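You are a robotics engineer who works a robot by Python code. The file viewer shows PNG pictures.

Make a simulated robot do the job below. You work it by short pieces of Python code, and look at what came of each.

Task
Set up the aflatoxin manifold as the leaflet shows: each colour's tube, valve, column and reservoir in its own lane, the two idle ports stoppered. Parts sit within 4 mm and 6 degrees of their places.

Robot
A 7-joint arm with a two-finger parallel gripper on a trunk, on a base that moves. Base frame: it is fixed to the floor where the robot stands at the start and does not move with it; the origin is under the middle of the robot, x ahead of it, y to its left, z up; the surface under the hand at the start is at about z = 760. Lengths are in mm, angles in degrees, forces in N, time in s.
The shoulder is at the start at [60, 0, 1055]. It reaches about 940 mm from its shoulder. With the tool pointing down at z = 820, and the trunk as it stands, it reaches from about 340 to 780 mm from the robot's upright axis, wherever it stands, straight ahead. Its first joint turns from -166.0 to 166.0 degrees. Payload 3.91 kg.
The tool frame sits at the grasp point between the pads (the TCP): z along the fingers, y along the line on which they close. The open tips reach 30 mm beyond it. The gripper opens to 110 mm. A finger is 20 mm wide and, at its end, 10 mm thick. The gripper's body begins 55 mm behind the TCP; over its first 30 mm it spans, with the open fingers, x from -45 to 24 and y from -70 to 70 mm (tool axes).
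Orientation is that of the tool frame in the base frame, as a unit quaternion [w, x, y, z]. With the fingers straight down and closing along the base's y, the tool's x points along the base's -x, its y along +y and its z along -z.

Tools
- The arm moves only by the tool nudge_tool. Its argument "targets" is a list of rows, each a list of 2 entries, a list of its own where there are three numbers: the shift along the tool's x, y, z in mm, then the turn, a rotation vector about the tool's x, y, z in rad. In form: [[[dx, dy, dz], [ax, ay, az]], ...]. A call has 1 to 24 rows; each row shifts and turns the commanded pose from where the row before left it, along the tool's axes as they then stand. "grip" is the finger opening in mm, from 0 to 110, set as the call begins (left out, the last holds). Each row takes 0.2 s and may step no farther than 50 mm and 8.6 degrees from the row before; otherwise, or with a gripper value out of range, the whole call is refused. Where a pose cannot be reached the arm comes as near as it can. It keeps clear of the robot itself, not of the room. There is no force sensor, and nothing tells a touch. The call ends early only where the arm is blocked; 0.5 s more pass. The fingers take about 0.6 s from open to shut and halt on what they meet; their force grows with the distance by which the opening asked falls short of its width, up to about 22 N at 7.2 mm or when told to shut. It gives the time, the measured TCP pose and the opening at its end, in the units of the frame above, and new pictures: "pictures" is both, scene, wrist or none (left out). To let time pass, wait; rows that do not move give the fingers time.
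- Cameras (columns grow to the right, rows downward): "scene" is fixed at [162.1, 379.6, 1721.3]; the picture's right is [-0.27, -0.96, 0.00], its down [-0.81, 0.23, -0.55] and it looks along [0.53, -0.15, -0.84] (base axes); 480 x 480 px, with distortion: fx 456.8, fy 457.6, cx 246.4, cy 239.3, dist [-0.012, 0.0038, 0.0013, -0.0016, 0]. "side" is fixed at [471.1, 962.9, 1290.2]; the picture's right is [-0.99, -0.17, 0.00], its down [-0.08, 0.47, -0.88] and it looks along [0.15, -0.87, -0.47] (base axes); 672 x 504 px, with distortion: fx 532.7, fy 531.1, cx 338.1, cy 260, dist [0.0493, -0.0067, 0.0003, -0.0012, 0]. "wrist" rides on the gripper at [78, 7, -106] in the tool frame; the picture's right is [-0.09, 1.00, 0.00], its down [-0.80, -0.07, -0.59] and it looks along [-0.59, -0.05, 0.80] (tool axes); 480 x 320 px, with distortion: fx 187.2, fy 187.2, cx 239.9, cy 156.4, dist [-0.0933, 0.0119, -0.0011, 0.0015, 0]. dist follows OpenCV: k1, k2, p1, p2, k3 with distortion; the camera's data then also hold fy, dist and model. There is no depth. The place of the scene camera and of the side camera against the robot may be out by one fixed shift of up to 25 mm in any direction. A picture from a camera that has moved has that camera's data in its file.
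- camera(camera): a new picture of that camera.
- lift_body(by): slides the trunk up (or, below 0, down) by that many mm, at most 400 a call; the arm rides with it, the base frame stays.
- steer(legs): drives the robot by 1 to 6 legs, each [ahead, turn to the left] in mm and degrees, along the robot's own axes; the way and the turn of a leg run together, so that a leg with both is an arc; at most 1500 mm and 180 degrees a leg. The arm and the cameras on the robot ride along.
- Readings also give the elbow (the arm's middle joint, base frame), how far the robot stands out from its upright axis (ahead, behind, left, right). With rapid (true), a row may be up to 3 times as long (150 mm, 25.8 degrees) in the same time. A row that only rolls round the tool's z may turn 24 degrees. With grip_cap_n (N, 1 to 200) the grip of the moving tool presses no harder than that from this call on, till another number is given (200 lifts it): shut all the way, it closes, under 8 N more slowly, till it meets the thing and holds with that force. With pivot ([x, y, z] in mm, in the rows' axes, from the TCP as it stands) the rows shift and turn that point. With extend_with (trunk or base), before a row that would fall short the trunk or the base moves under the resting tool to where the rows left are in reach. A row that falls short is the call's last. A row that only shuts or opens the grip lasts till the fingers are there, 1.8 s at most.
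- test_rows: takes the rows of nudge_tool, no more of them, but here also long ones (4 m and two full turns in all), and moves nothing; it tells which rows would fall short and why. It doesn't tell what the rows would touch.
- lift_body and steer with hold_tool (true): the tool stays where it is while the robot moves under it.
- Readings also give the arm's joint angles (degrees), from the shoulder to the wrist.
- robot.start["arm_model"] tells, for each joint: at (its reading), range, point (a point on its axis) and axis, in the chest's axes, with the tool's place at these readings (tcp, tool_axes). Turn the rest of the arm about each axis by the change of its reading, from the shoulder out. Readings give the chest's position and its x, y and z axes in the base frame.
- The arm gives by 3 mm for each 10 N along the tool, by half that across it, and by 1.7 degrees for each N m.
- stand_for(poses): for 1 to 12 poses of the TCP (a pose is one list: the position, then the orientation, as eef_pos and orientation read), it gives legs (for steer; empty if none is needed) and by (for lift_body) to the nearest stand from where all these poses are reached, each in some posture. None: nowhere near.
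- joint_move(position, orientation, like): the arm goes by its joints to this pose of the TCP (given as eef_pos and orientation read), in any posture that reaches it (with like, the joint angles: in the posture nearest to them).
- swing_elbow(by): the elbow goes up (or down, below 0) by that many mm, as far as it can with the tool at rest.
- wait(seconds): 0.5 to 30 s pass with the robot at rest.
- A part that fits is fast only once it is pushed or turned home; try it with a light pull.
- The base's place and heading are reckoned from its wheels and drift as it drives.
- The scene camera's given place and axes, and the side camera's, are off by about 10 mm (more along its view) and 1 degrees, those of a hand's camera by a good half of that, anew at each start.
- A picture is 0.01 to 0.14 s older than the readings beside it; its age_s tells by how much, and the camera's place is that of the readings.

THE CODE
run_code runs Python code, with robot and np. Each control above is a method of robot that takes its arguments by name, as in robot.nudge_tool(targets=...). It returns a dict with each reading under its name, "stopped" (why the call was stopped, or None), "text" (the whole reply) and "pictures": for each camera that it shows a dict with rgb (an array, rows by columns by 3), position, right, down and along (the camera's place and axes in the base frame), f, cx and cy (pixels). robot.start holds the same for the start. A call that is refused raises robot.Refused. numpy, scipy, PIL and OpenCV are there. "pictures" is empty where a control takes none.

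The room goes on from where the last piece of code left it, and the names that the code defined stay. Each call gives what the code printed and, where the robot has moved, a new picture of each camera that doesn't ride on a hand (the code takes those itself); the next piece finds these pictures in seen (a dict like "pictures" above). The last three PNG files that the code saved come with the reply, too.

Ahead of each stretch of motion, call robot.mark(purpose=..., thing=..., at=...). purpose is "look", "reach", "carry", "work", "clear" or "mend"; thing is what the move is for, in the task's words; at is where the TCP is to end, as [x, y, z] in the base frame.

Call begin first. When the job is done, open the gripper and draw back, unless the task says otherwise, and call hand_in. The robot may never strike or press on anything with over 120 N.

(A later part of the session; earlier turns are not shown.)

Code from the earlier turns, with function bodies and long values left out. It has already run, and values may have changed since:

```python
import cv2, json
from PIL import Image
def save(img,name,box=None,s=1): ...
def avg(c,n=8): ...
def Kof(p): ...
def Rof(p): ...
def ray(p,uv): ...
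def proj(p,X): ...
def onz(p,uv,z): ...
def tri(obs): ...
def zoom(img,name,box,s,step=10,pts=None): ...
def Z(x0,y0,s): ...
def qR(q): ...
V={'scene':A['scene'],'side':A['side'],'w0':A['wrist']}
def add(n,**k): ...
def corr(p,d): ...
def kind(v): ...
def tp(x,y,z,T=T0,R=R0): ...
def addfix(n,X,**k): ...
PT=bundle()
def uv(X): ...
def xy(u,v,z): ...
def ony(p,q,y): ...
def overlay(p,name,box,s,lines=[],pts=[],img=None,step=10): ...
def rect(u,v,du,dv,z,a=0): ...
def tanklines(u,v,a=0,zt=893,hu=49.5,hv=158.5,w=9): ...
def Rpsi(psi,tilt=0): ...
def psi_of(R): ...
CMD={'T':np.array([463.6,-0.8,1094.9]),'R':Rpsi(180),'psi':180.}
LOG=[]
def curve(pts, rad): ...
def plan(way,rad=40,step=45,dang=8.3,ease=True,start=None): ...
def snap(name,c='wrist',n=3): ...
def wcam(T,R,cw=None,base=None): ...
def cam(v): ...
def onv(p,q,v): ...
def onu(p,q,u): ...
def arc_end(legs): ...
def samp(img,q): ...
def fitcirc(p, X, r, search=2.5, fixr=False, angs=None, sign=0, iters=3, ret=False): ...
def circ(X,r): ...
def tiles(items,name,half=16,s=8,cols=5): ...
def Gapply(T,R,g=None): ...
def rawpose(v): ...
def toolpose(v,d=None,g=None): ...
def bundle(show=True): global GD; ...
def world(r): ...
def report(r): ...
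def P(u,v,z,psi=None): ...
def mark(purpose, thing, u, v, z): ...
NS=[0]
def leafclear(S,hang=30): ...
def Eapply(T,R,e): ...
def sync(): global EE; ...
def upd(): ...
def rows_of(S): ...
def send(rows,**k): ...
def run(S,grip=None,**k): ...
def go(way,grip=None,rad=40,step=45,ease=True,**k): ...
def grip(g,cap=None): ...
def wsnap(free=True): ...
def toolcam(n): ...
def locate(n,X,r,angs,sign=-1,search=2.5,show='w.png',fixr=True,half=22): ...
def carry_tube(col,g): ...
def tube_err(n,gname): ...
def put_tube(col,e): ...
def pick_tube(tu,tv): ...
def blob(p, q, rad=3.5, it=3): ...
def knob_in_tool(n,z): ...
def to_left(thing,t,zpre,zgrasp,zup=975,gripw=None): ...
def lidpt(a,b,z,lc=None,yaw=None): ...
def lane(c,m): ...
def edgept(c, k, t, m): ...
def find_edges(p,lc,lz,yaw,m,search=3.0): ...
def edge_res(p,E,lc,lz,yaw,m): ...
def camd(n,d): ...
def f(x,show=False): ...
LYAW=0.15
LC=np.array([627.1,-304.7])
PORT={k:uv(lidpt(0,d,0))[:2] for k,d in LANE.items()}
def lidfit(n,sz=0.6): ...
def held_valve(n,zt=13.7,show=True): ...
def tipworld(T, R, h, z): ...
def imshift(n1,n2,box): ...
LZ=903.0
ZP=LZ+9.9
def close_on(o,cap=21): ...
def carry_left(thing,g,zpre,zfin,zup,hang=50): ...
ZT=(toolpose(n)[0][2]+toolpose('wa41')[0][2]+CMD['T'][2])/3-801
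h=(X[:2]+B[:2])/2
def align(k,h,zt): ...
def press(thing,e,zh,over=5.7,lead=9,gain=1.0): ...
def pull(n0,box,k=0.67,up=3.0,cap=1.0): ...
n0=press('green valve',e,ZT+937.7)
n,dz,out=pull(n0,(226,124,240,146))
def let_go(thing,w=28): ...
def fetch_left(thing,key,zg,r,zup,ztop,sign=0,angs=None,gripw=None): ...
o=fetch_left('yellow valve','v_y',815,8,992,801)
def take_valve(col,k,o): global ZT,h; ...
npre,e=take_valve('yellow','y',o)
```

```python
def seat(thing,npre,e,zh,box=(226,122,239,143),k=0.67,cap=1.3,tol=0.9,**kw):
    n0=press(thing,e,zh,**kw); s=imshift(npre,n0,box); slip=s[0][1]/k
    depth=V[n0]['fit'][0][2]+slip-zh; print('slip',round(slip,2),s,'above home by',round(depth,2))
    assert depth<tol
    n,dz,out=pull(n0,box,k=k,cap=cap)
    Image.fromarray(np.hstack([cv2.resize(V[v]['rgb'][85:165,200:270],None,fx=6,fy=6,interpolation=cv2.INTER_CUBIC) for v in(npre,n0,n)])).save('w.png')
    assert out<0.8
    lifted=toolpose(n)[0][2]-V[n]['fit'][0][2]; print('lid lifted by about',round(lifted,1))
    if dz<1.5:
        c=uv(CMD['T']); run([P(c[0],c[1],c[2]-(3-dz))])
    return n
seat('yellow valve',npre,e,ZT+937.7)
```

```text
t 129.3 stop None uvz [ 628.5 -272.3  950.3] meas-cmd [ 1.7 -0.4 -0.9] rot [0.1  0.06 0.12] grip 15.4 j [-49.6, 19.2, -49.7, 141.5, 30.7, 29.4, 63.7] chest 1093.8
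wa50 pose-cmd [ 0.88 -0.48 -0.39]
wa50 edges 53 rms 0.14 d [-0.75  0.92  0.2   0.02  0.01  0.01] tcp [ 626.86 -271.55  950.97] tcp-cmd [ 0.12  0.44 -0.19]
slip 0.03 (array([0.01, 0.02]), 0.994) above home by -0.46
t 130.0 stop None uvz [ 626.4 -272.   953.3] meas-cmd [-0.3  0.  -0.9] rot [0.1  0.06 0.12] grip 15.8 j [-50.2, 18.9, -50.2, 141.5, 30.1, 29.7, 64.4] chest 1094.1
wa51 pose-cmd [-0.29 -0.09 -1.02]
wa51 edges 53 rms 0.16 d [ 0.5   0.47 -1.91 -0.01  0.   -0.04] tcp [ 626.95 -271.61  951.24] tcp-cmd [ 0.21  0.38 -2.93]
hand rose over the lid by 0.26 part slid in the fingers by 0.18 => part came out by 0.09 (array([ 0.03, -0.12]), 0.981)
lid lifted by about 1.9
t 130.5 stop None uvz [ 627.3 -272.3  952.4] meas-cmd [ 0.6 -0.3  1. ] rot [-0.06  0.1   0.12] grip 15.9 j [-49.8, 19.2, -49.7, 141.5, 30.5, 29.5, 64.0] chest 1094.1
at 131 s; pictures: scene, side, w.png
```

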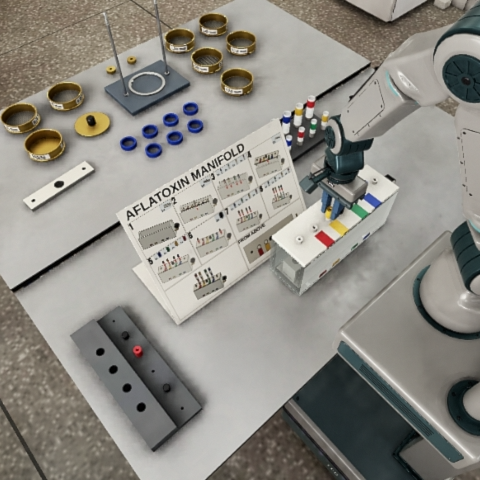

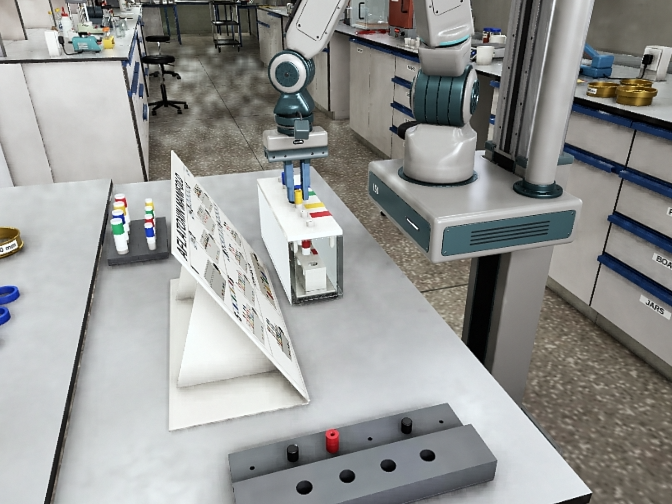

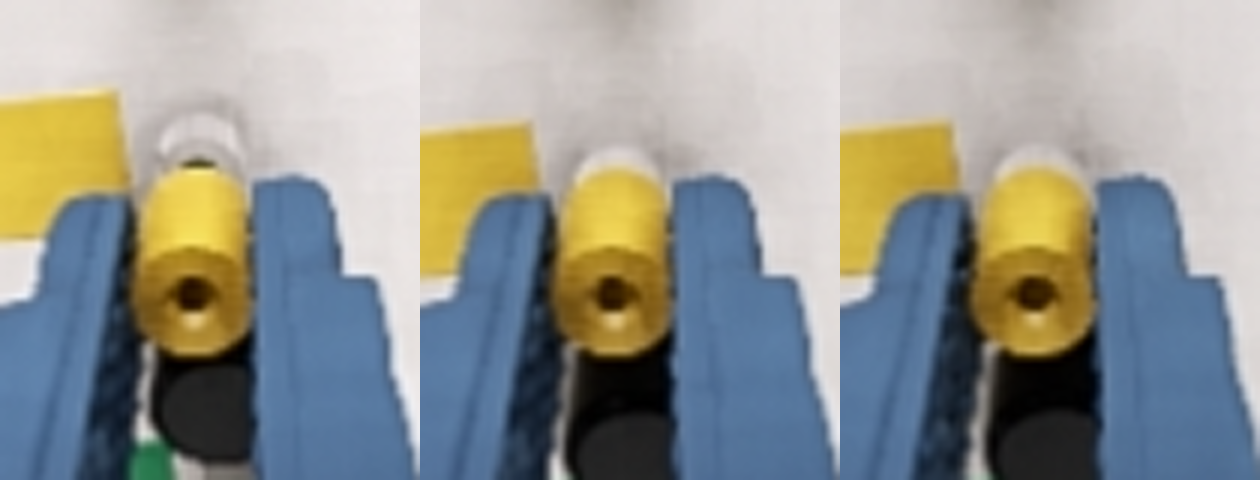

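```python
let_go('yellow valve')
o=fetch_left('red valve','v_r',815,8,992,801)
assert np.abs(o[:2]).max()<3
npre,e=take_valve('red','r',o)
```

```text
t 131.8 stop None uvz [ 627.4 -272.2  952.3] meas-cmd [ 0.7 -0.2  0.9] rot [-0.06  0.1   0.12] grip 27.8 j [-49.8, 19.3, -49.7, 141.4, 30.6, 29.5, 64.0] chest 1094.1
15 58
t 135.3 stop None uvz [700.6 211.  847.5] meas-cmd [-1.3 -0.2 -0.5] rot [-0.06  0.1   0.12] grip 27.8 j [-73.0, 65.1, -36.0, 72.3, 40.4, 55.4, 119.5] chest 1097.1
wa52 pose-cmd [-1.34  0.16 -1.02]
part [703.08 210.86 801.04] tracking [-1.34  0.16 -1.02]
t 136.7 stop None uvz [705.4 210.6 815. ] meas-cmd [ 1.5 -0.2  0. ] rot [-0.06  0.1   0.12] grip 27.8 j [-71.7, 68.3, -34.6, 70.8, 41.2, 53.2, 119.1] chest 1097.1
wa53 pose-cmd [ 0.78 -0.34 -0.19]
top in tool [ -1.47   0.64 -13.89]
t 137.6 stop None uvz [704.  211.5 815.8] meas-cmd [1.8 0.7 0.8] rot [-0.06  0.1   0.12] grip 15.1 j [-71.9, 68.2, -34.5, 71.1, 41.2, 53.1, 119.1] chest 1097.1
wa54 pose-cmd [ 1.44 -0.57  0.59]
ZT 14.115711020613617
valve top [  0.33   0.05 -14.12] bottom [  0.05  -0.09 -37.92]
17 58
t 141.3 stop None uvz [ 629.2 -225.   964. ] meas-cmd [ 2.5 -0.3  0.4] rot [-0.06  0.1   0.12] grip 15.1 j [-60.6, 18.4, -52.3, 139.8, 27.9, 31.9, 75.0] chest 1095.5
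wa55 pose-cmd [ 1.61 -0.49 -0.19]
wa55 edges 28 rms 0.21 d [-1.73  0.15  0.36 -0.01  0.01 -0.01] tcp [ 626.65 -225.04  963.78] tcp-cmd [-0.12 -0.34  0.17]
valve top [  0.46   0.01 -14.12] bottom [  0.04  -0.45 -37.92]
tip [ 626.81 -225.33  918.66] err [0.09 0.83] cmd [ 626.77 -224.7   963.61]
at 141 s; pictures: scene, side, t.png
```

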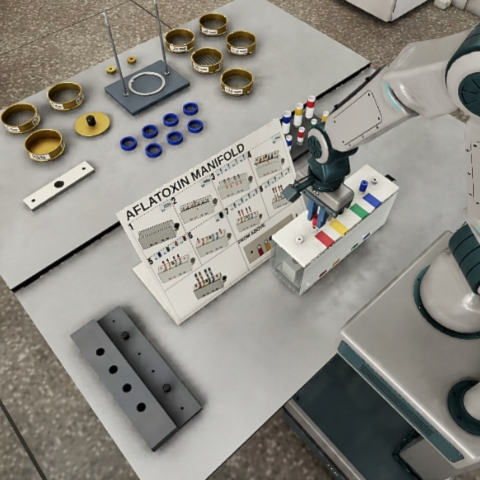

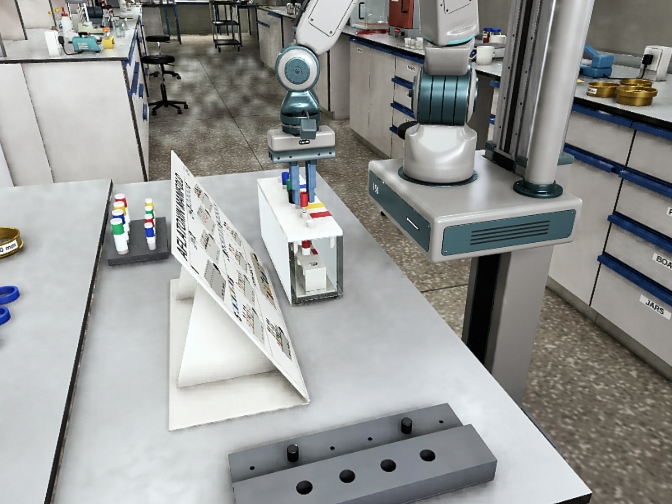

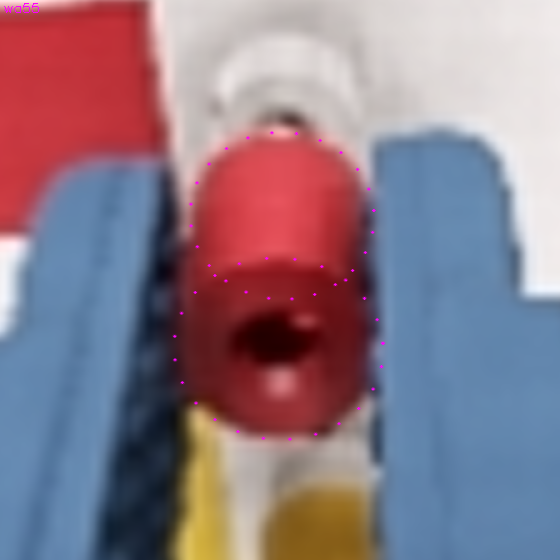

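```python
p=V[npre]['fitcam']; X,r_=fitcirc(p,xy(*PORT['i0'],ZP),7,search=1.6,sign=-1); q=blob(p,proj(p,xy(*PORT['i0'],LZ+8))[0],4.5)
d1_=uv(X)[:2]-PORT['i0']; d2_=uv(onz(p,q,LZ+8))[:2]-PORT['i0']; print('idle port',d1_,r_,d2_)
overlay(p,'w2.png',(160,20,300,170),6,[circ(xy(*g,ZP),7) for g in PORT.values()])
assert np.abs(d2_).max()<0.8
seat('red valve',npre,e,ZT+937.7,box=(226,123,239,144),cap=1.0)
```

```text
idle port [-0.25  0.29] 7.178238371757591 [-0.22  0.49]
t 143.5 stop None uvz [ 626.9 -224.1  951.7] meas-cmd [ 0.  -0.2  0.2] rot [-0.06  0.1   0.12] grip 15.1 j [-57.9, 20.2, -49.3, 140.2, 31.1, 30.2, 72.4] chest 1095.2
wa56 pose-cmd [ 0.06  0.14 -0.2 ]
wa56 edges 26 rms 0.2 d [-0.18 -0.24  0.22 -0.01  0.   -0.  ] tcp [ 626.73 -223.98  951.54] tcp-cmd [-0.12 -0.11  0.02]
slip -0.12 (array([-0.03, -0.08]), 0.978) above home by -0.4
t 144.3 stop None uvz [ 628.2 -223.9  954.8] meas-cmd [1.3 0.  0.3] rot [-0.12  0.2   0.12] grip 15.8 j [-58.6, 19.7, -50.0, 140.2, 30.3, 30.6, 73.1] chest 1095.5
wa57 pose-cmd [0.22 0.   0.01]
wa57 edges 25 rms 0.14 d [-0.27  0.11 -1.98 -0.01 -0.   -0.01] tcp [ 626.8  -223.76  952.54] tcp-cmd [-0.05  0.12 -1.97]
hand rose over the lid by 1.01 part slid in the fingers by -0.03 => part came out by 1.04 (array([-0.01,  0.02]), 0.984)
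Traceback (most recent call last):
  File "code65", line 6, in <module>
    seat('red valve',npre,e,ZT+937.7,box=(226,123,239,144),cap=1.0)
    ~~~~^^^^^^^^^^^^^^^^^^^^^^^^^^^^^^^^^^^^^^^^^^^^^^^^^^^^^^^^^^^
  File "code63", line 8, in seat
    assert out<0.8
           ^^^^^^^
AssertionError
at 144 s; pictures: scene, side, w2.png, w.png
```

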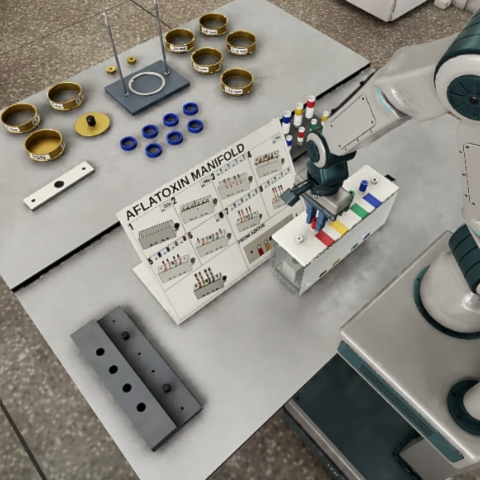

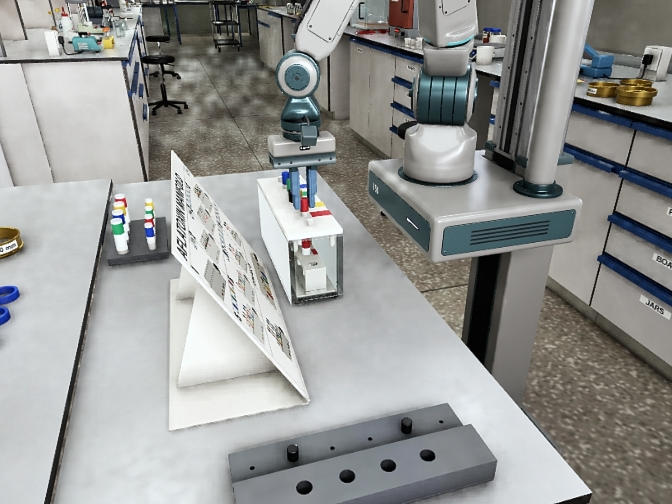

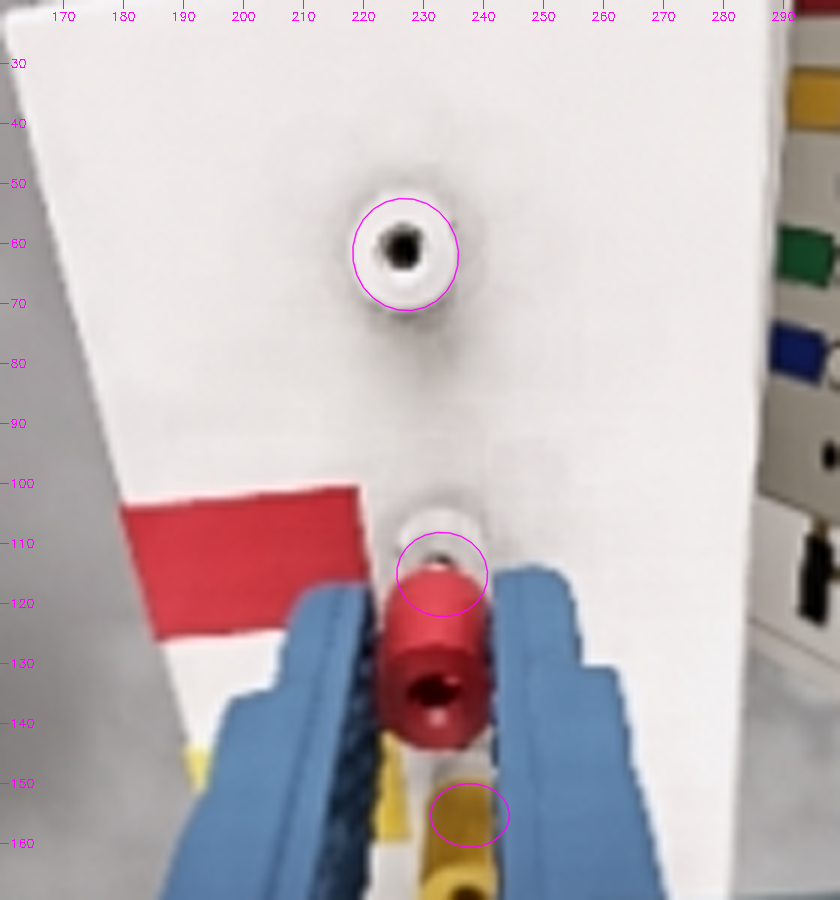

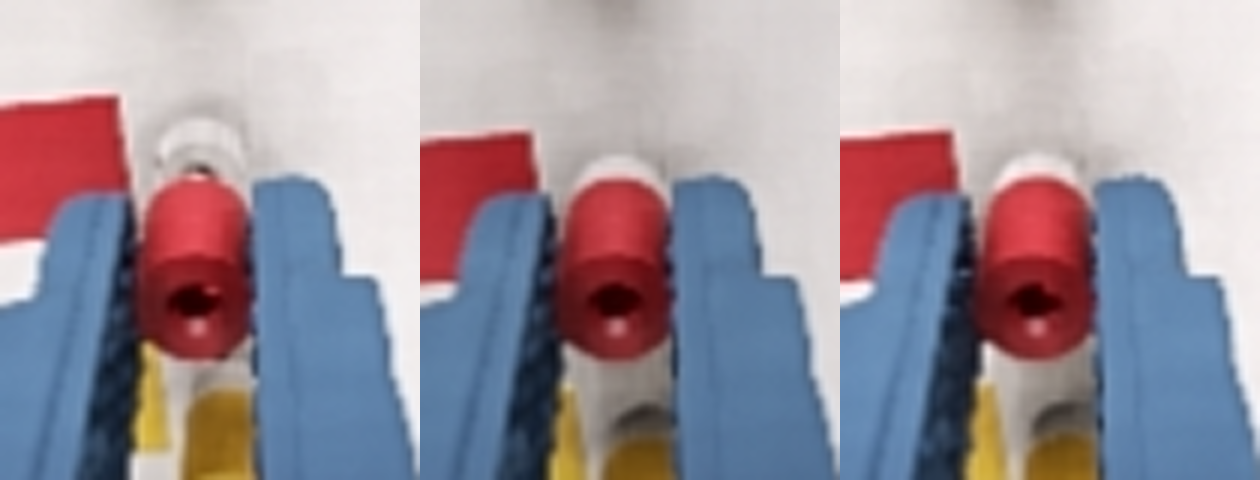

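```python
for nm,box in [('red mark top edge',(185,102,224,113)),('red mark corner',(208,100,226,114)),('port',(225,106,241,116)),('idle port',(214,52,236,76)),('leaflet',(330,20,400,80))]: print(nm,imshift('wa56','wa57',box), imshift('wa55','wa56',box))
snap('sidea57','side',6)
Image.fromarray(np.hstack([cv2.resize(V[v]['rgb'][160:260,255:350],None,fx=7,fy=7,interpolation=cv2.INTER_CUBIC) for v in('sidea35','sidea57')])).save('d.png')
print('rim corner',imshift('sidea35','sidea57',(326,222,346,240)))
```

```text
red mark top edge (array([ 0.15, -0.42]), 0.993) (array([-0.91,  5.97]), 0.972)
red mark corner (array([ 0.16, -0.42]), 0.996) (array([-0.97,  5.9 ]), 0.956)
port (array([ 0.09, -0.32]), 0.974) None
idle port (array([ 0.12, -0.17]), 0.993) None
leaflet (array([-1.41, -0.4 ]), 0.96) (array([5.61, 2.58]), 0.806)
rim corner (array([ 0.21, -1.61]), 0.981)
at 144 s; pictures: d.png
```

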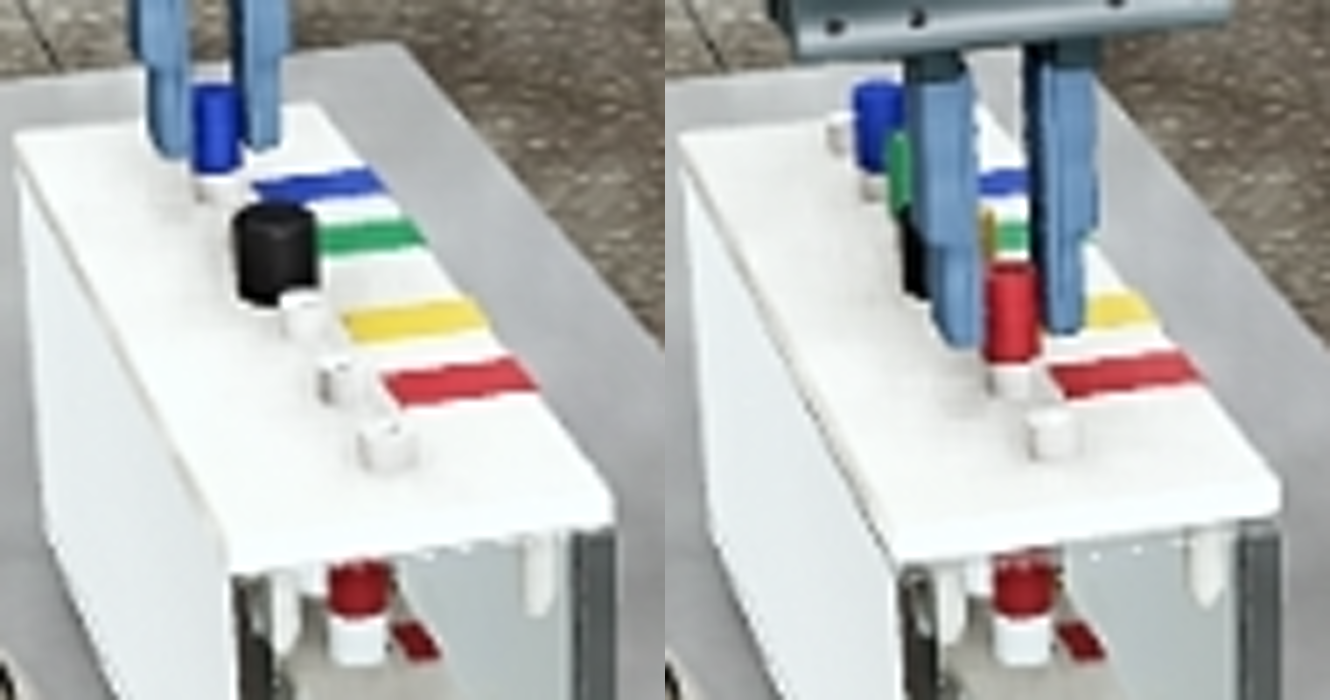

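```python
c=uv(CMD['T']); run([P(c[0],c[1],c[2]-1.8),P(c[0],c[1],c[2]-3.3)])
let_go('red valve',26)
def fetch_left(thing,key,zg,r,zup,ztop,sign=0,angs=None,gripw=None):
    t=uv(PT[key]); to_left(thing,t+np.array([-1.2,0.3,0]),zg+30,zg,zup=zup,gripw=gripw)
    n=wsnap(); zoom(V[n]['rgb'],'w.png',(170,85,300,160),9,pts=proj(cam(n),circ(PT[key],r))); return n
n=fetch_left('stopper','st1',813,6,992,793.3)
```

```text
t 145.2 stop None uvz [ 628.  -225.   950.2] meas-cmd [ 1.1 -1.1 -1. ] rot [-0.06  0.1   0.12] grip 15.8 j [-57.6, 20.2, -49.1, 140.2, 31.2, 30.2, 72.2] chest 1095.6
t 145.8 stop None uvz [ 628.  -224.9  950.2] meas-cmd [ 1.2 -1.  -1. ] rot [-0.16  0.04  0.12] grip 26.0 j [-57.9, 20.2, -49.2, 140.2, 31.1, 30.1, 72.4] chest 1095.5
14 115
t 149.0 stop None uvz [601.8 210.8 844.2] meas-cmd [0.  0.1 1.2] rot [ 0.    0.   -0.04] grip 26.0 j [-83.6, 58.6, -34.4, 87.6, 41.2, 47.1, 122.6] chest 1095.6
wa58 pose-cmd [-0.66 -0.12  1.  ]
at 149 s; pictures: scene, side, w.png
```

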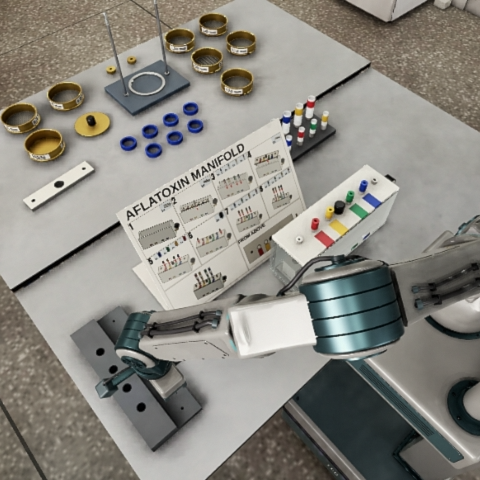

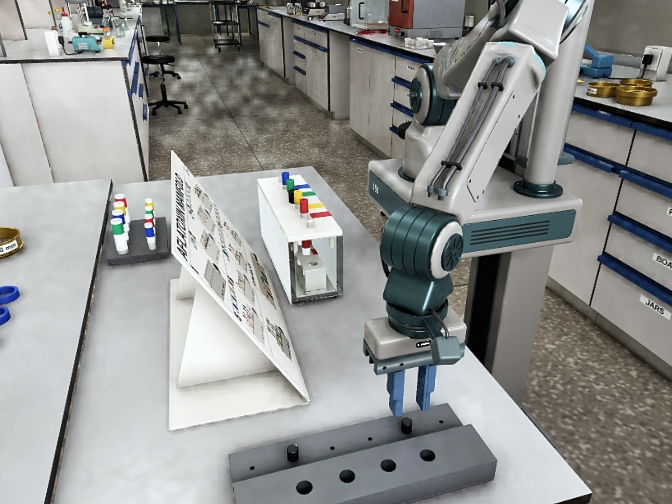

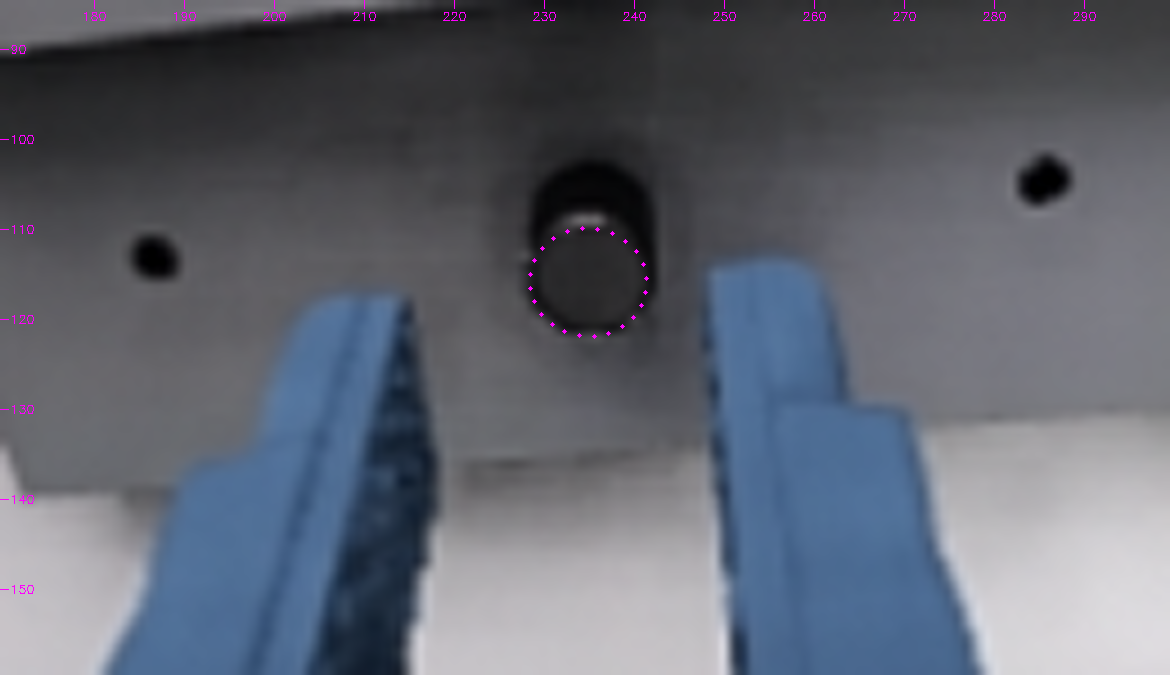

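```python
p=cam(n); T,R=toolpose(n); te=uv(T-CMD['T'])
hs=[uv(onz(p,blob(p,q,4.5),777.0)) for q in [(186.6,113),(285.4,104.4)]]; print(hs,np.mean(hs,0))
B,rb=fitcirc(p,xy(*np.mean(hs,0)[:2],777.3),7,search=1.5,sign=1,angs=np.arange(0,181,6)); X,rt=fitcirc(p,xy(*np.mean(hs,0)[:2],792.6),7,search=1.5,sign=1,angs=np.arange(180,361,6)); print(uv(B),rb,uv(X),rt,te)
X=np.mean(hs,0); tu,tv=X[0]-0.3-0.5*te[0]-0.4,X[1]-0.35*te[1]
run([P(tu,tv,813+d) for d in (25,15,6,1.5,0)])
def held_stopper(n,zt,show=True):
    tc=toolcam(n)
    X,_=fitcirc(tc,[0,0,-zt-0.7],6.9,search=2.2,fixr=True,sign=1,angs=np.arange(215,326,5))
    B,_=fitcirc(tc,[X[0],X[1],-zt-16],6.9,search=2.0,fixr=True,sign=1,angs=np.arange(25,156,5))
    print('stopper top',uv(X),'bottom',uv(B))
    if show: tiles([(tc,(X+B)/2,[circ(X,6.9),circ(B,6.9)],n)],'t.png',half=24,s=12)
    return uv(X),uv(B)
n=wsnap(); X,B=held_stopper(n,(toolpose(n)[0][2]+CMD['T'][2])/2-793.3)
```

```text
[array([553.47, 210.91, 777.  ]), array([652.96, 210.94, 777.  ])] [603.22 210.93 777.  ]
[603.13 210.49 777.3 ] 6.9622016208227215 [603.24 211.06 792.6 ] 6.900022466305319 [-0.66 -0.12  1.  ]
t 150.5 stop None uvz [603.6 211.6 813.9] meas-cmd [0.8 0.6 0.9] rot [ 0.    0.   -0.04] grip 26.0 j [-82.8, 62.1, -33.7, 86.3, 43.7, 45.2, 121.2] chest 1095.4
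wa59 pose-cmd [0.71 0.92 0.74]
stopper top [ -0.54  -0.5  -20.8 ] bottom [ -0.5   -1.13 -36.1 ]
at 150 s; pictures: scene, side, t.png
```

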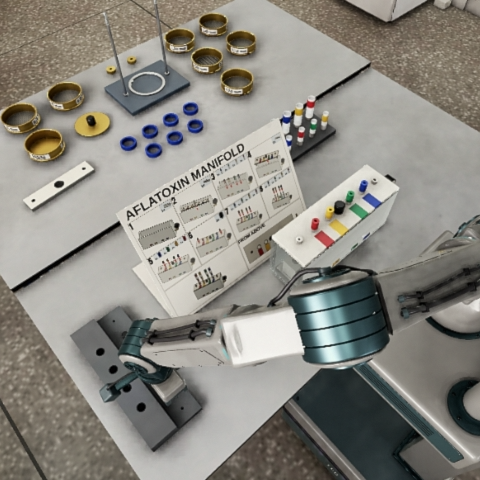

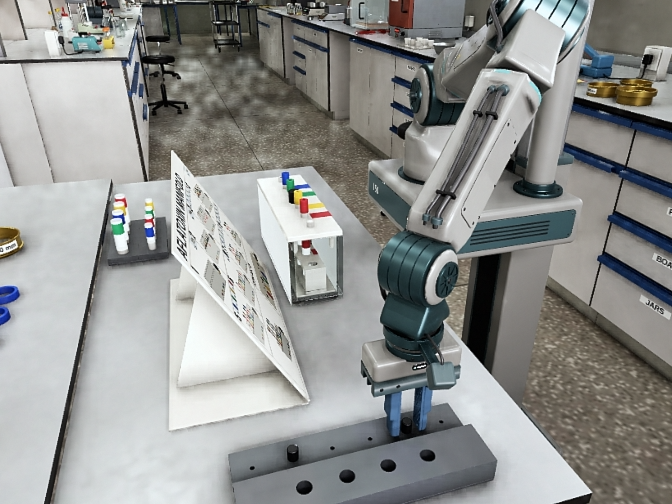

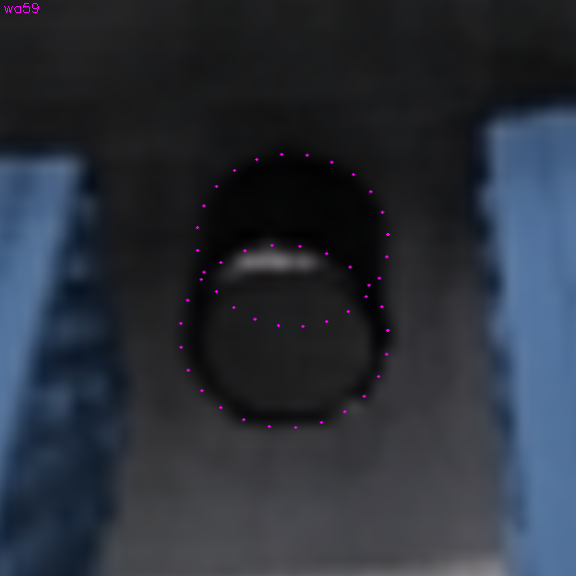

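```python
def take_stopper(k,o,gap):
    global ZT,h
    nb='wa%d'%NS[0]; close_on(o)
    n=wsnap(False); ZT=(toolpose(n)[0][2]+toolpose(nb)[0][2]+CMD['T'][2])/3-793.3; print('ZT',ZT); X,B=held_stopper(n,ZT,show=False); assert 11<LOG[-1][1]['grip_width']<14.5
    h=(X[:2]+B[:2])/2
    carry_left('stopper',PORT[k]-h+np.array([0,-0.2]),ZT+929.7+gap,ZT+929.7,1000)
    n=wsnap(); X,B=held_stopper(n,ZT); h=(X[:2]+B[:2])/2; return n
npre=take_stopper('i1',(X+B)/2,13)
T,R=lidfit(npre); tip=tipworld(T,R,h,ZT+23); e=PORT['i1']-tip[:2]; print('tip',tip,'err',e,'cmd',uv(CMD['T']))
overlay(V[npre]['fitcam'],'w.png',(170,20,300,170),7,[circ(xy(*PORT['i1'],ZP),7),circ(xy(*PORT['b'],937.7),8)])
```

```text
t 151.0 stop None uvz [603.5 211.9 813.7] meas-cmd [0.6 0.9 0.7] rot [ 0.    0.   -0.04] grip 12.6 j [-82.8, 62.2, -33.7, 86.2, 43.7, 45.3, 121.2] chest 1095.4
wa60 pose-cmd [0.61 1.22 0.56]
ZT 20.167605734410017
stopper top [  0.21  -1.03 -20.87] bottom [  0.1   -1.67 -36.17]
21 104
t 155.6 stop None uvz [ 626.9 -430.6  960.5] meas-cmd [-0.4 -0.9 -2.4] rot [0.   0.   0.12] grip 12.6 j [-22.9, 22.1, -52.5, 136.4, 32.2, 34.0, 34.5] chest 1095.8
wa61 pose-cmd [-0.05 -1.43 -1.5 ]
stopper top [  0.33  -1.07 -20.87] bottom [  0.26  -2.08 -36.17]
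wa61 edges 41 rms 0.17 d [ 0.09 -0.4   0.65  0.01  0.01  0.04] tcp [ 627.32 -431.63  961.93] tcp-cmd [ 0.04 -1.83 -0.85]
tip [ 627.6  -433.16  918.76] err [-0.17  2.26] cmd [ 627.28 -429.8   962.78]
at 156 s; pictures: scene, side, t.png, w.png
```

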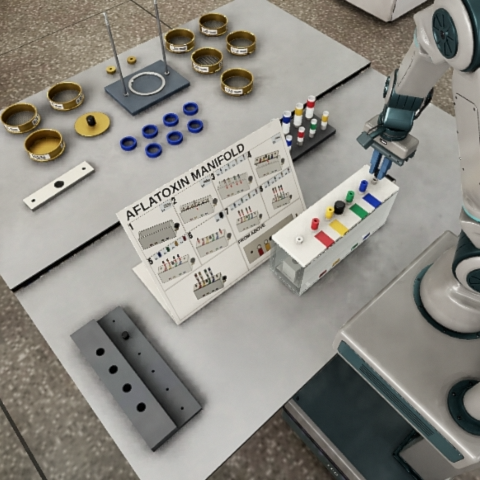

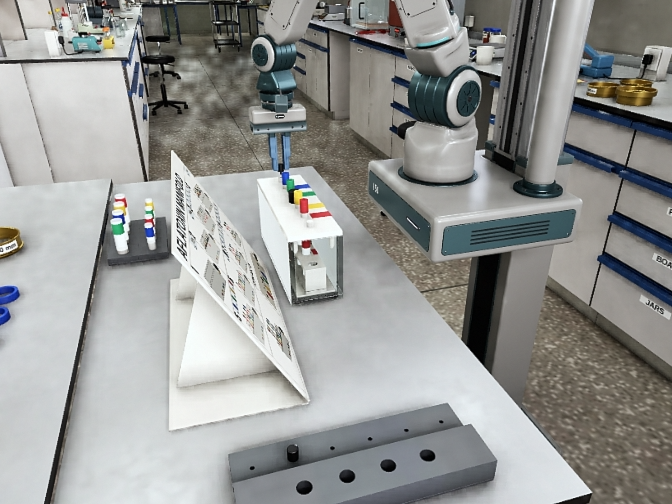

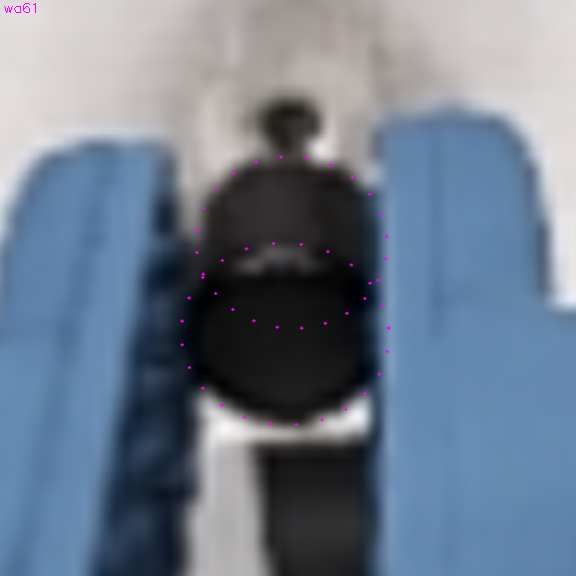

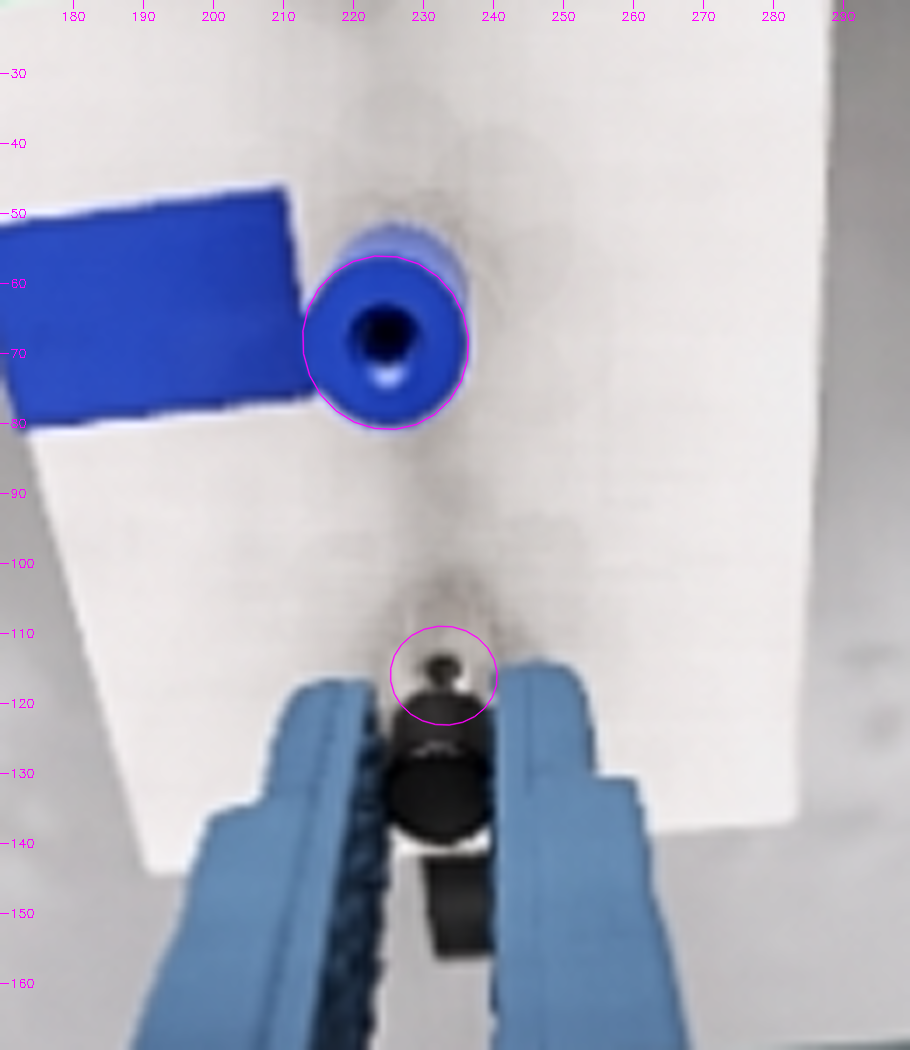

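```python
def nudge_to(e,z,gain=1.0):
    c=uv(CMD['T']); run([P(c[0]+gain*e[0],c[1]+gain*e[1],zz) for zz in ((c[2]+z)/2,z)])
nudge_to(e,959,0.85)
npre=wsnap(); T,R=lidfit(npre); tip=tipworld(T,R,h,ZT+23); e=PORT['i1']-tip[:2]; print('tip',tip,'err',e,'cmd',uv(CMD['T']))
assert np.abs(e).max()<1.1
seat('stopper',npre,e,ZT+929.7,box=(227,120,238,139),k=0.62,cap=1.0,lead=7,over=5.5)
```

```text
t 156.3 stop None uvz [ 628.8 -426.9  959.3] meas-cmd [1.6 1.  0.3] rot [ 0.    0.   -0.04] grip 12.6 j [-22.8, 22.5, -51.8, 136.7, 33.0, 33.4, 34.4] chest 1095.8
wa62 pose-cmd [ 1.17  0.12 -0.17]
wa62 edges 42 rms 0.17 d [-0.47 -0.63 -0.01  0.    0.    0.03] tcp [ 627.91 -428.4   958.81] tcp-cmd [ 0.71 -0.51 -0.18]
tip [ 628.18 -429.91  915.64] err [-0.75 -0.99] cmd [ 627.2  -427.88  958.99]
t 158.3 stop None uvz [ 627.8 -429.6  949.8] meas-cmd [ 1.4 -0.8  0.2] rot [0.1  0.06 0.12] grip 12.6 j [-20.6, 23.5, -49.8, 136.9, 35.0, 32.4, 32.2] chest 1095.5
wa63 pose-cmd [ 0.09 -0.64  0.2 ]
wa63 edges 42 rms 0.16 d [ 0.75  0.41  0.26  0.   -0.01  0.01] tcp [ 627.28 -429.1   950.03] tcp-cmd [ 0.84 -0.24  0.46]
slip -0.0 (array([-0.1, -0. ]), 0.971) above home by 0.16
t 159.2 stop None uvz [ 627.9 -427.9  952.7] meas-cmd [1.5 1.  0.1] rot [0.2  0.12 0.06] grip 13.7 j [-21.2, 23.1, -50.3, 136.8, 34.2, 32.8, 33.0] chest 1095.8
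wa64 pose-cmd [0.37 0.12 0.45]
wa64 edges 42 rms 0.18 d [ 0.37 -0.31 -2.21  0.02  0.    0.04] tcp [ 627.19 -429.05  950.81] tcp-cmd [ 0.74 -0.18 -1.76]
hand rose over the lid by 0.78 part slid in the fingers by 0.58 => part came out by 0.2 (array([ 0.07, -0.36]), 0.929)
lid lifted by about 2.2
t 159.7 stop None uvz [ 627.4 -428.7  951.4] meas-cmd [0.9 0.1 1.1] rot [0.2  0.12 0.06] grip 13.7 j [-20.8, 23.3, -50.0, 137.0, 34.6, 32.5, 32.6] chest 1095.8
at 160 s; pictures: scene, side, w.png
```

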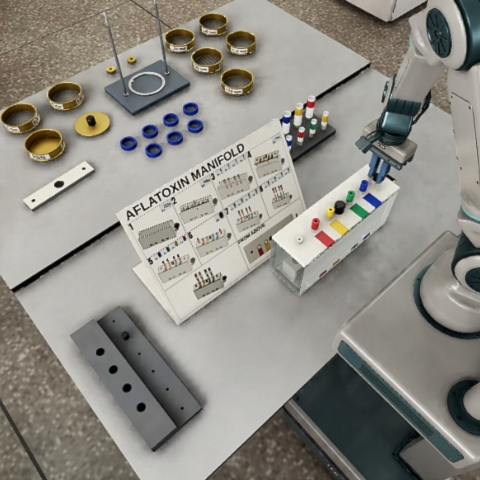

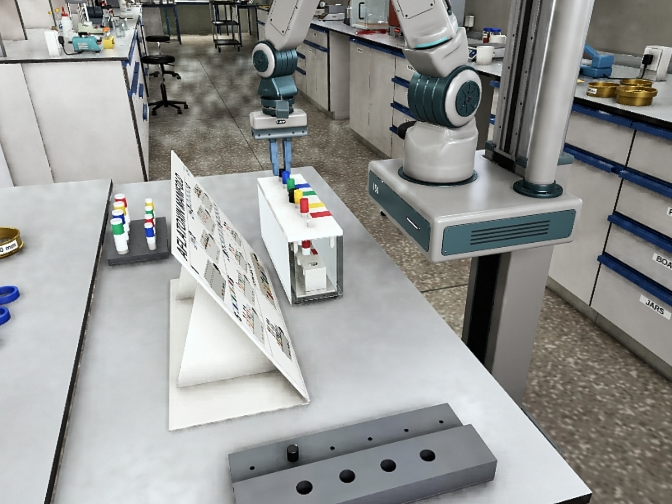

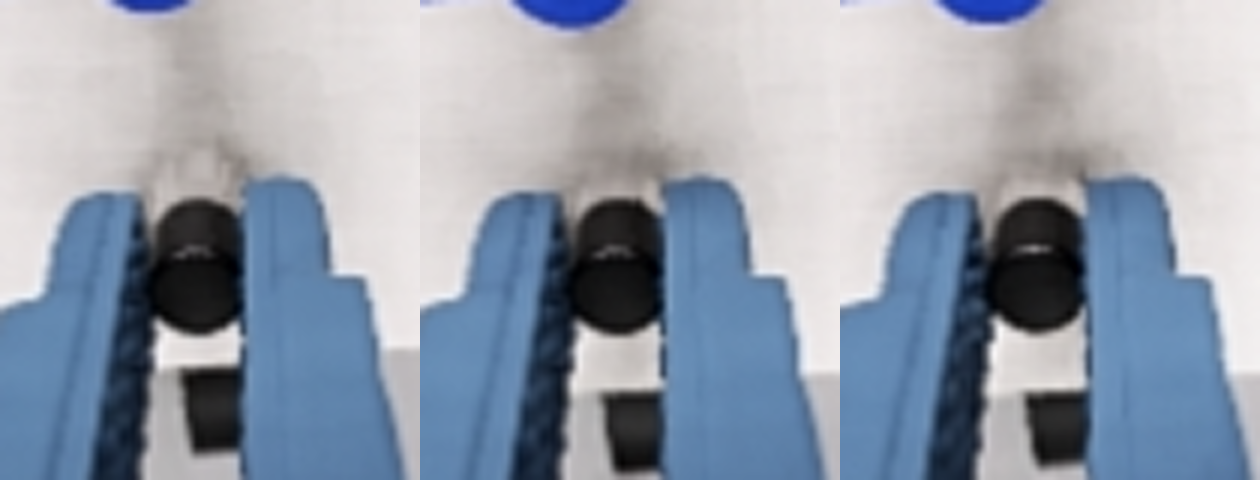

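```python
let_go('stopper',26)
n=fetch_left('stopper','st2',813,6.9,985,793.3)
p=cam(n); T,R=toolpose(n); te=uv(T-CMD['T'])
hs=[uv(onz(p,blob(p,proj(p,xy(u_,210.9,777))[0],5,it=6),777.0)) for u_ in (702.8,802.6)]; print(hs,te)
X=np.mean(hs,0); assert abs(X[0]-752.7)<2 and abs(X[1]-210.9)<2
run([P(X[0]-0.3-0.8-0.25*te[0],X[1]-0.3,813+d) for d in (25,15,6,1.5,0)])
n=wsnap(); X,B=held_stopper(n,(toolpose(n)[0][2]+CMD['T'][2])/2-793.3)
assert np.abs(X[:2]).max()<2.2
npre=take_stopper('i0',(X+B)/2,15)
T,R=lidfit(npre); p=V[npre]['fitcam']; tip=tipworld(T,R,h,ZT+23); e=PORT['i0']-tip[:2]; print('tip',tip,'err',e,'cmd',uv(CMD['T']))
overlay(p,'w.png',(160,50,300,175),7,[circ(xy(*PORT['i0'],ZP),7),rect(LC[0],LC[1],50,160,LZ,LYAW)],pts=[xy(*PORT['i0'],LZ+8)])
```

```text
t 160.3 stop None uvz [ 627.5 -428.8  951.4] meas-cmd [1.  0.1 1.1] rot [0.1  0.06 0.06] grip 25.7 j [-20.8, 23.3, -50.0, 136.9, 34.6, 32.5, 32.6] chest 1095.8
19 53
t 164.6 stop None uvz [754.2 211.9 843.2] meas-cmd [3.2 0.5 0.2] rot [0.1  0.06 0.06] grip 25.7 j [-67.2, 70.1, -37.2, 61.4, 41.0, 60.4, 119.0] chest 1095.7
wa65 pose-cmd [ 2.51 -0.15  0.84]
[array([704.06, 210.79, 777.  ]), array([803.75, 210.68, 777.  ])] [ 2.51 -0.15  0.84]
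t 165.8 stop None uvz [754.2 211.1 813.7] meas-cmd [2.1 0.6 0.7] rot [0.1  0.06 0.06] grip 25.7 j [-66.5, 72.8, -36.1, 60.6, 41.6, 58.2, 118.9] chest 1095.7
wa66 pose-cmd [1.69 0.   0.4 ]
stopper top [ -0.04   1.43 -20.62] bottom [ -0.12   0.53 -35.92]
t 166.3 stop None uvz [753.6 209.6 814.2] meas-cmd [ 1.4 -0.8  1.2] rot [0.1  0.06 0.06] grip 12.7 j [-66.6, 72.7, -36.1, 60.8, 41.6, 58.1, 118.8] chest 1095.7
wa67 pose-cmd [ 1.15 -0.49  0.42]
ZT 19.992252453780452
stopper top [  0.2    1.33 -20.69] bottom [  0.42   0.84 -35.99]
16 49
t 169.8 stop None uvz [ 627.1 -179.5  965.9] meas-cmd [0.6 0.2 1.2] rot [0.1  0.06 0.06] grip 12.7 j [-68.4, 20.0, -53.1, 137.7, 29.8, 33.7, 81.1] chest 1095.3
wa68 pose-cmd [0.86 0.16 1.14]
stopper top [  0.48   1.52 -20.69] bottom [  0.2    0.4  -35.99]
wa68 edges 6 rms 0.08 d [-0.23 -0.7   0.06 -0.    0.    0.  ] tcp [ 627.11 -180.32  965.92] tcp-cmd [ 0.63 -0.54  1.2 ]
tip [ 627.47 -179.26  922.93] err [-0.7   0.76] cmd [ 626.48 -179.78  964.72]
at 170 s; pictures: scene, side, t.png, w.png
```

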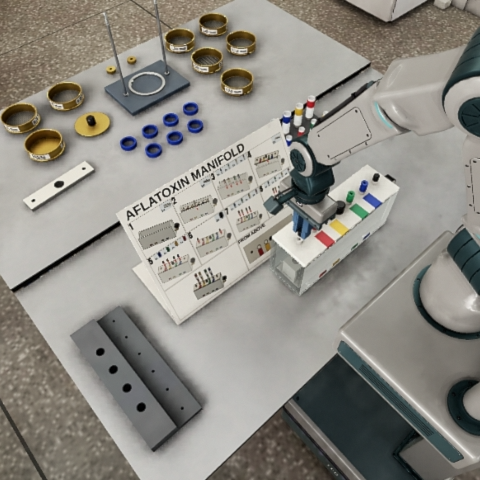

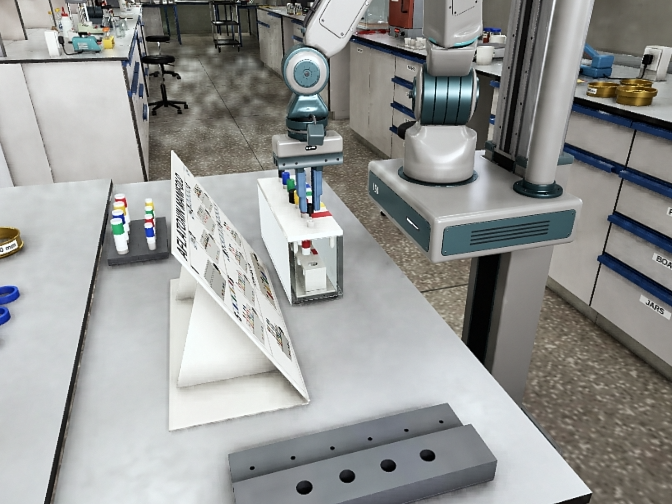

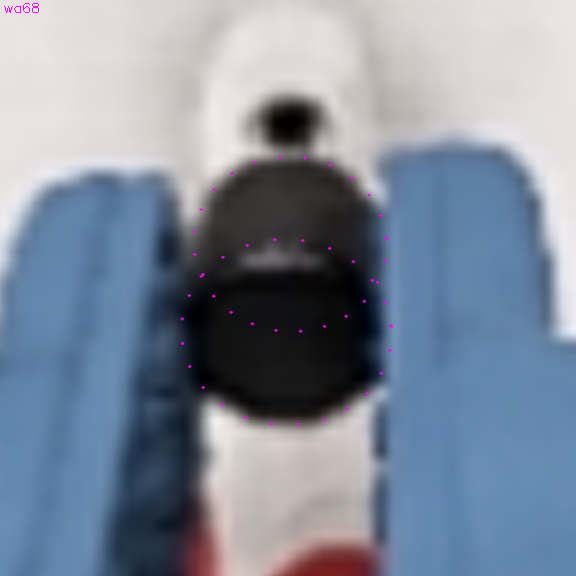

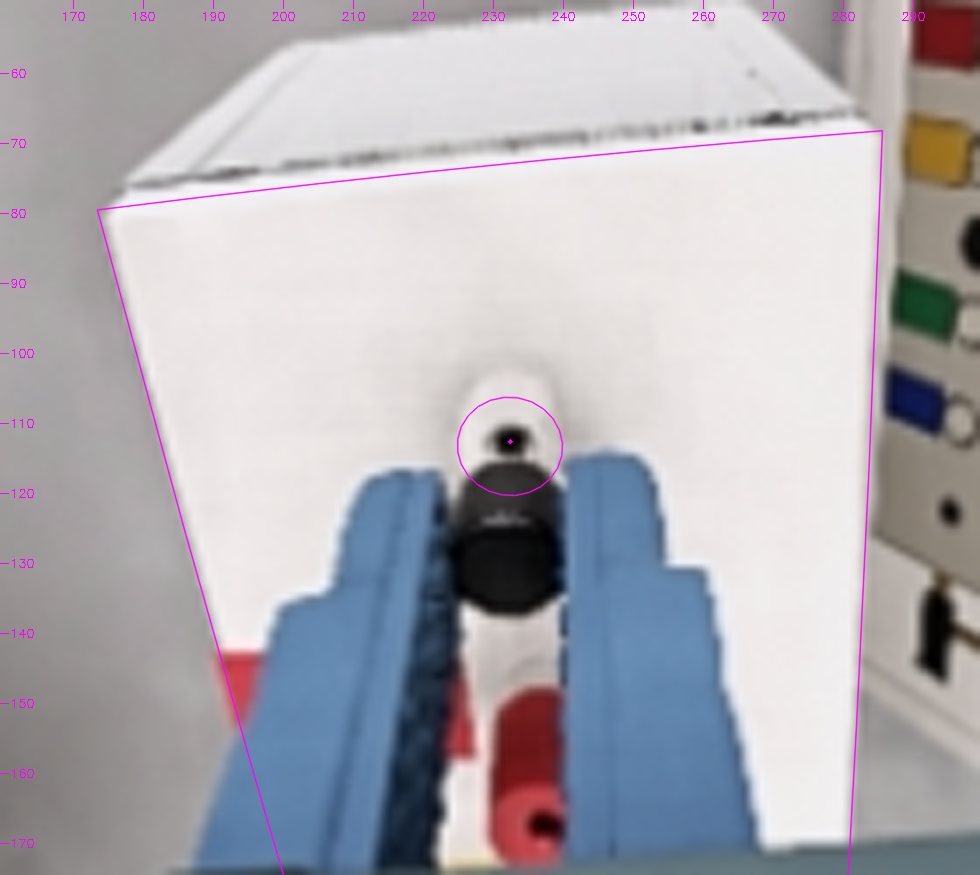

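```python
n0=press('stopper',(-0.5,0.6),ZT+929.7,over=5.5); box=(227,118,238,137)
s=imshift(npre,n0,box); T,R=toolpose(n0); print('slip',s,'above home by',T[2]-(ZT+929.7))
assert T[2]+s[0][1]/0.62-(ZT+929.7)<1.3
snap('sideA','side',4)
c=uv(CMD['T']); run([P(c[0],c[1],c[2]+d) for d in (0,1.4,2.8)],grip_cap_n=1.0)
n=wsnap(False); snap('sideB','side',4)
print('stopper',imshift(n0,n,box),'red valve',imshift(n0,n,(229,152,240,171)),'lid end',imshift(n0,n,(160,66,200,92)),'lid corner, side',imshift('sideA','sideB',(326,222,346,240)))
Image.fromarray(np.hstack([cv2.resize(V[v]['rgb'][65:175,200:270],None,fx=6,fy=6,interpolation=cv2.INTER_CUBIC) for v in(npre,n0,n)])).save('w.png')
```

```text
t 172.0 stop None uvz [ 627.  -178.7  949.5] meas-cmd [1.  0.5 0.1] rot [0.1  0.06 0.06] grip 12.7 j [-65.0, 22.2, -49.4, 138.3, 33.7, 31.4, 77.8] chest 1095.1
wa69 pose-cmd [0.74 0.19 0.61]
wa69 edges 5 rms 0.12 d [-0.16 -0.29 -0.12  0.   -0.    0.  ] tcp [ 626.56 -179.28  949.88] tcp-cmd [ 0.58 -0.1   0.49]
slip (array([0.01, 0.13]), 0.987) above home by 0.3074735435105822
t 173.0 stop None uvz [ 627.7 -180.3  951.3] meas-cmd [ 1.7 -1.1 -0.9] rot [0.26 0.02 0.06] grip 13.6 j [-65.3, 21.9, -49.8, 138.2, 33.3, 31.6, 78.1] chest 1095.3
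wa70 pose-cmd [ 0.96 -1.51 -1.15]
stopper (array([0.09, 0.02]), 0.987) red valve (array([-0.09, -0.3 ]), 0.987) lid end (array([-0.09, -0.51]), 0.963) lid corner, side (array([-0.12, -0.87]), 0.98)
at 173 s; pictures: scene, side, w.png
```

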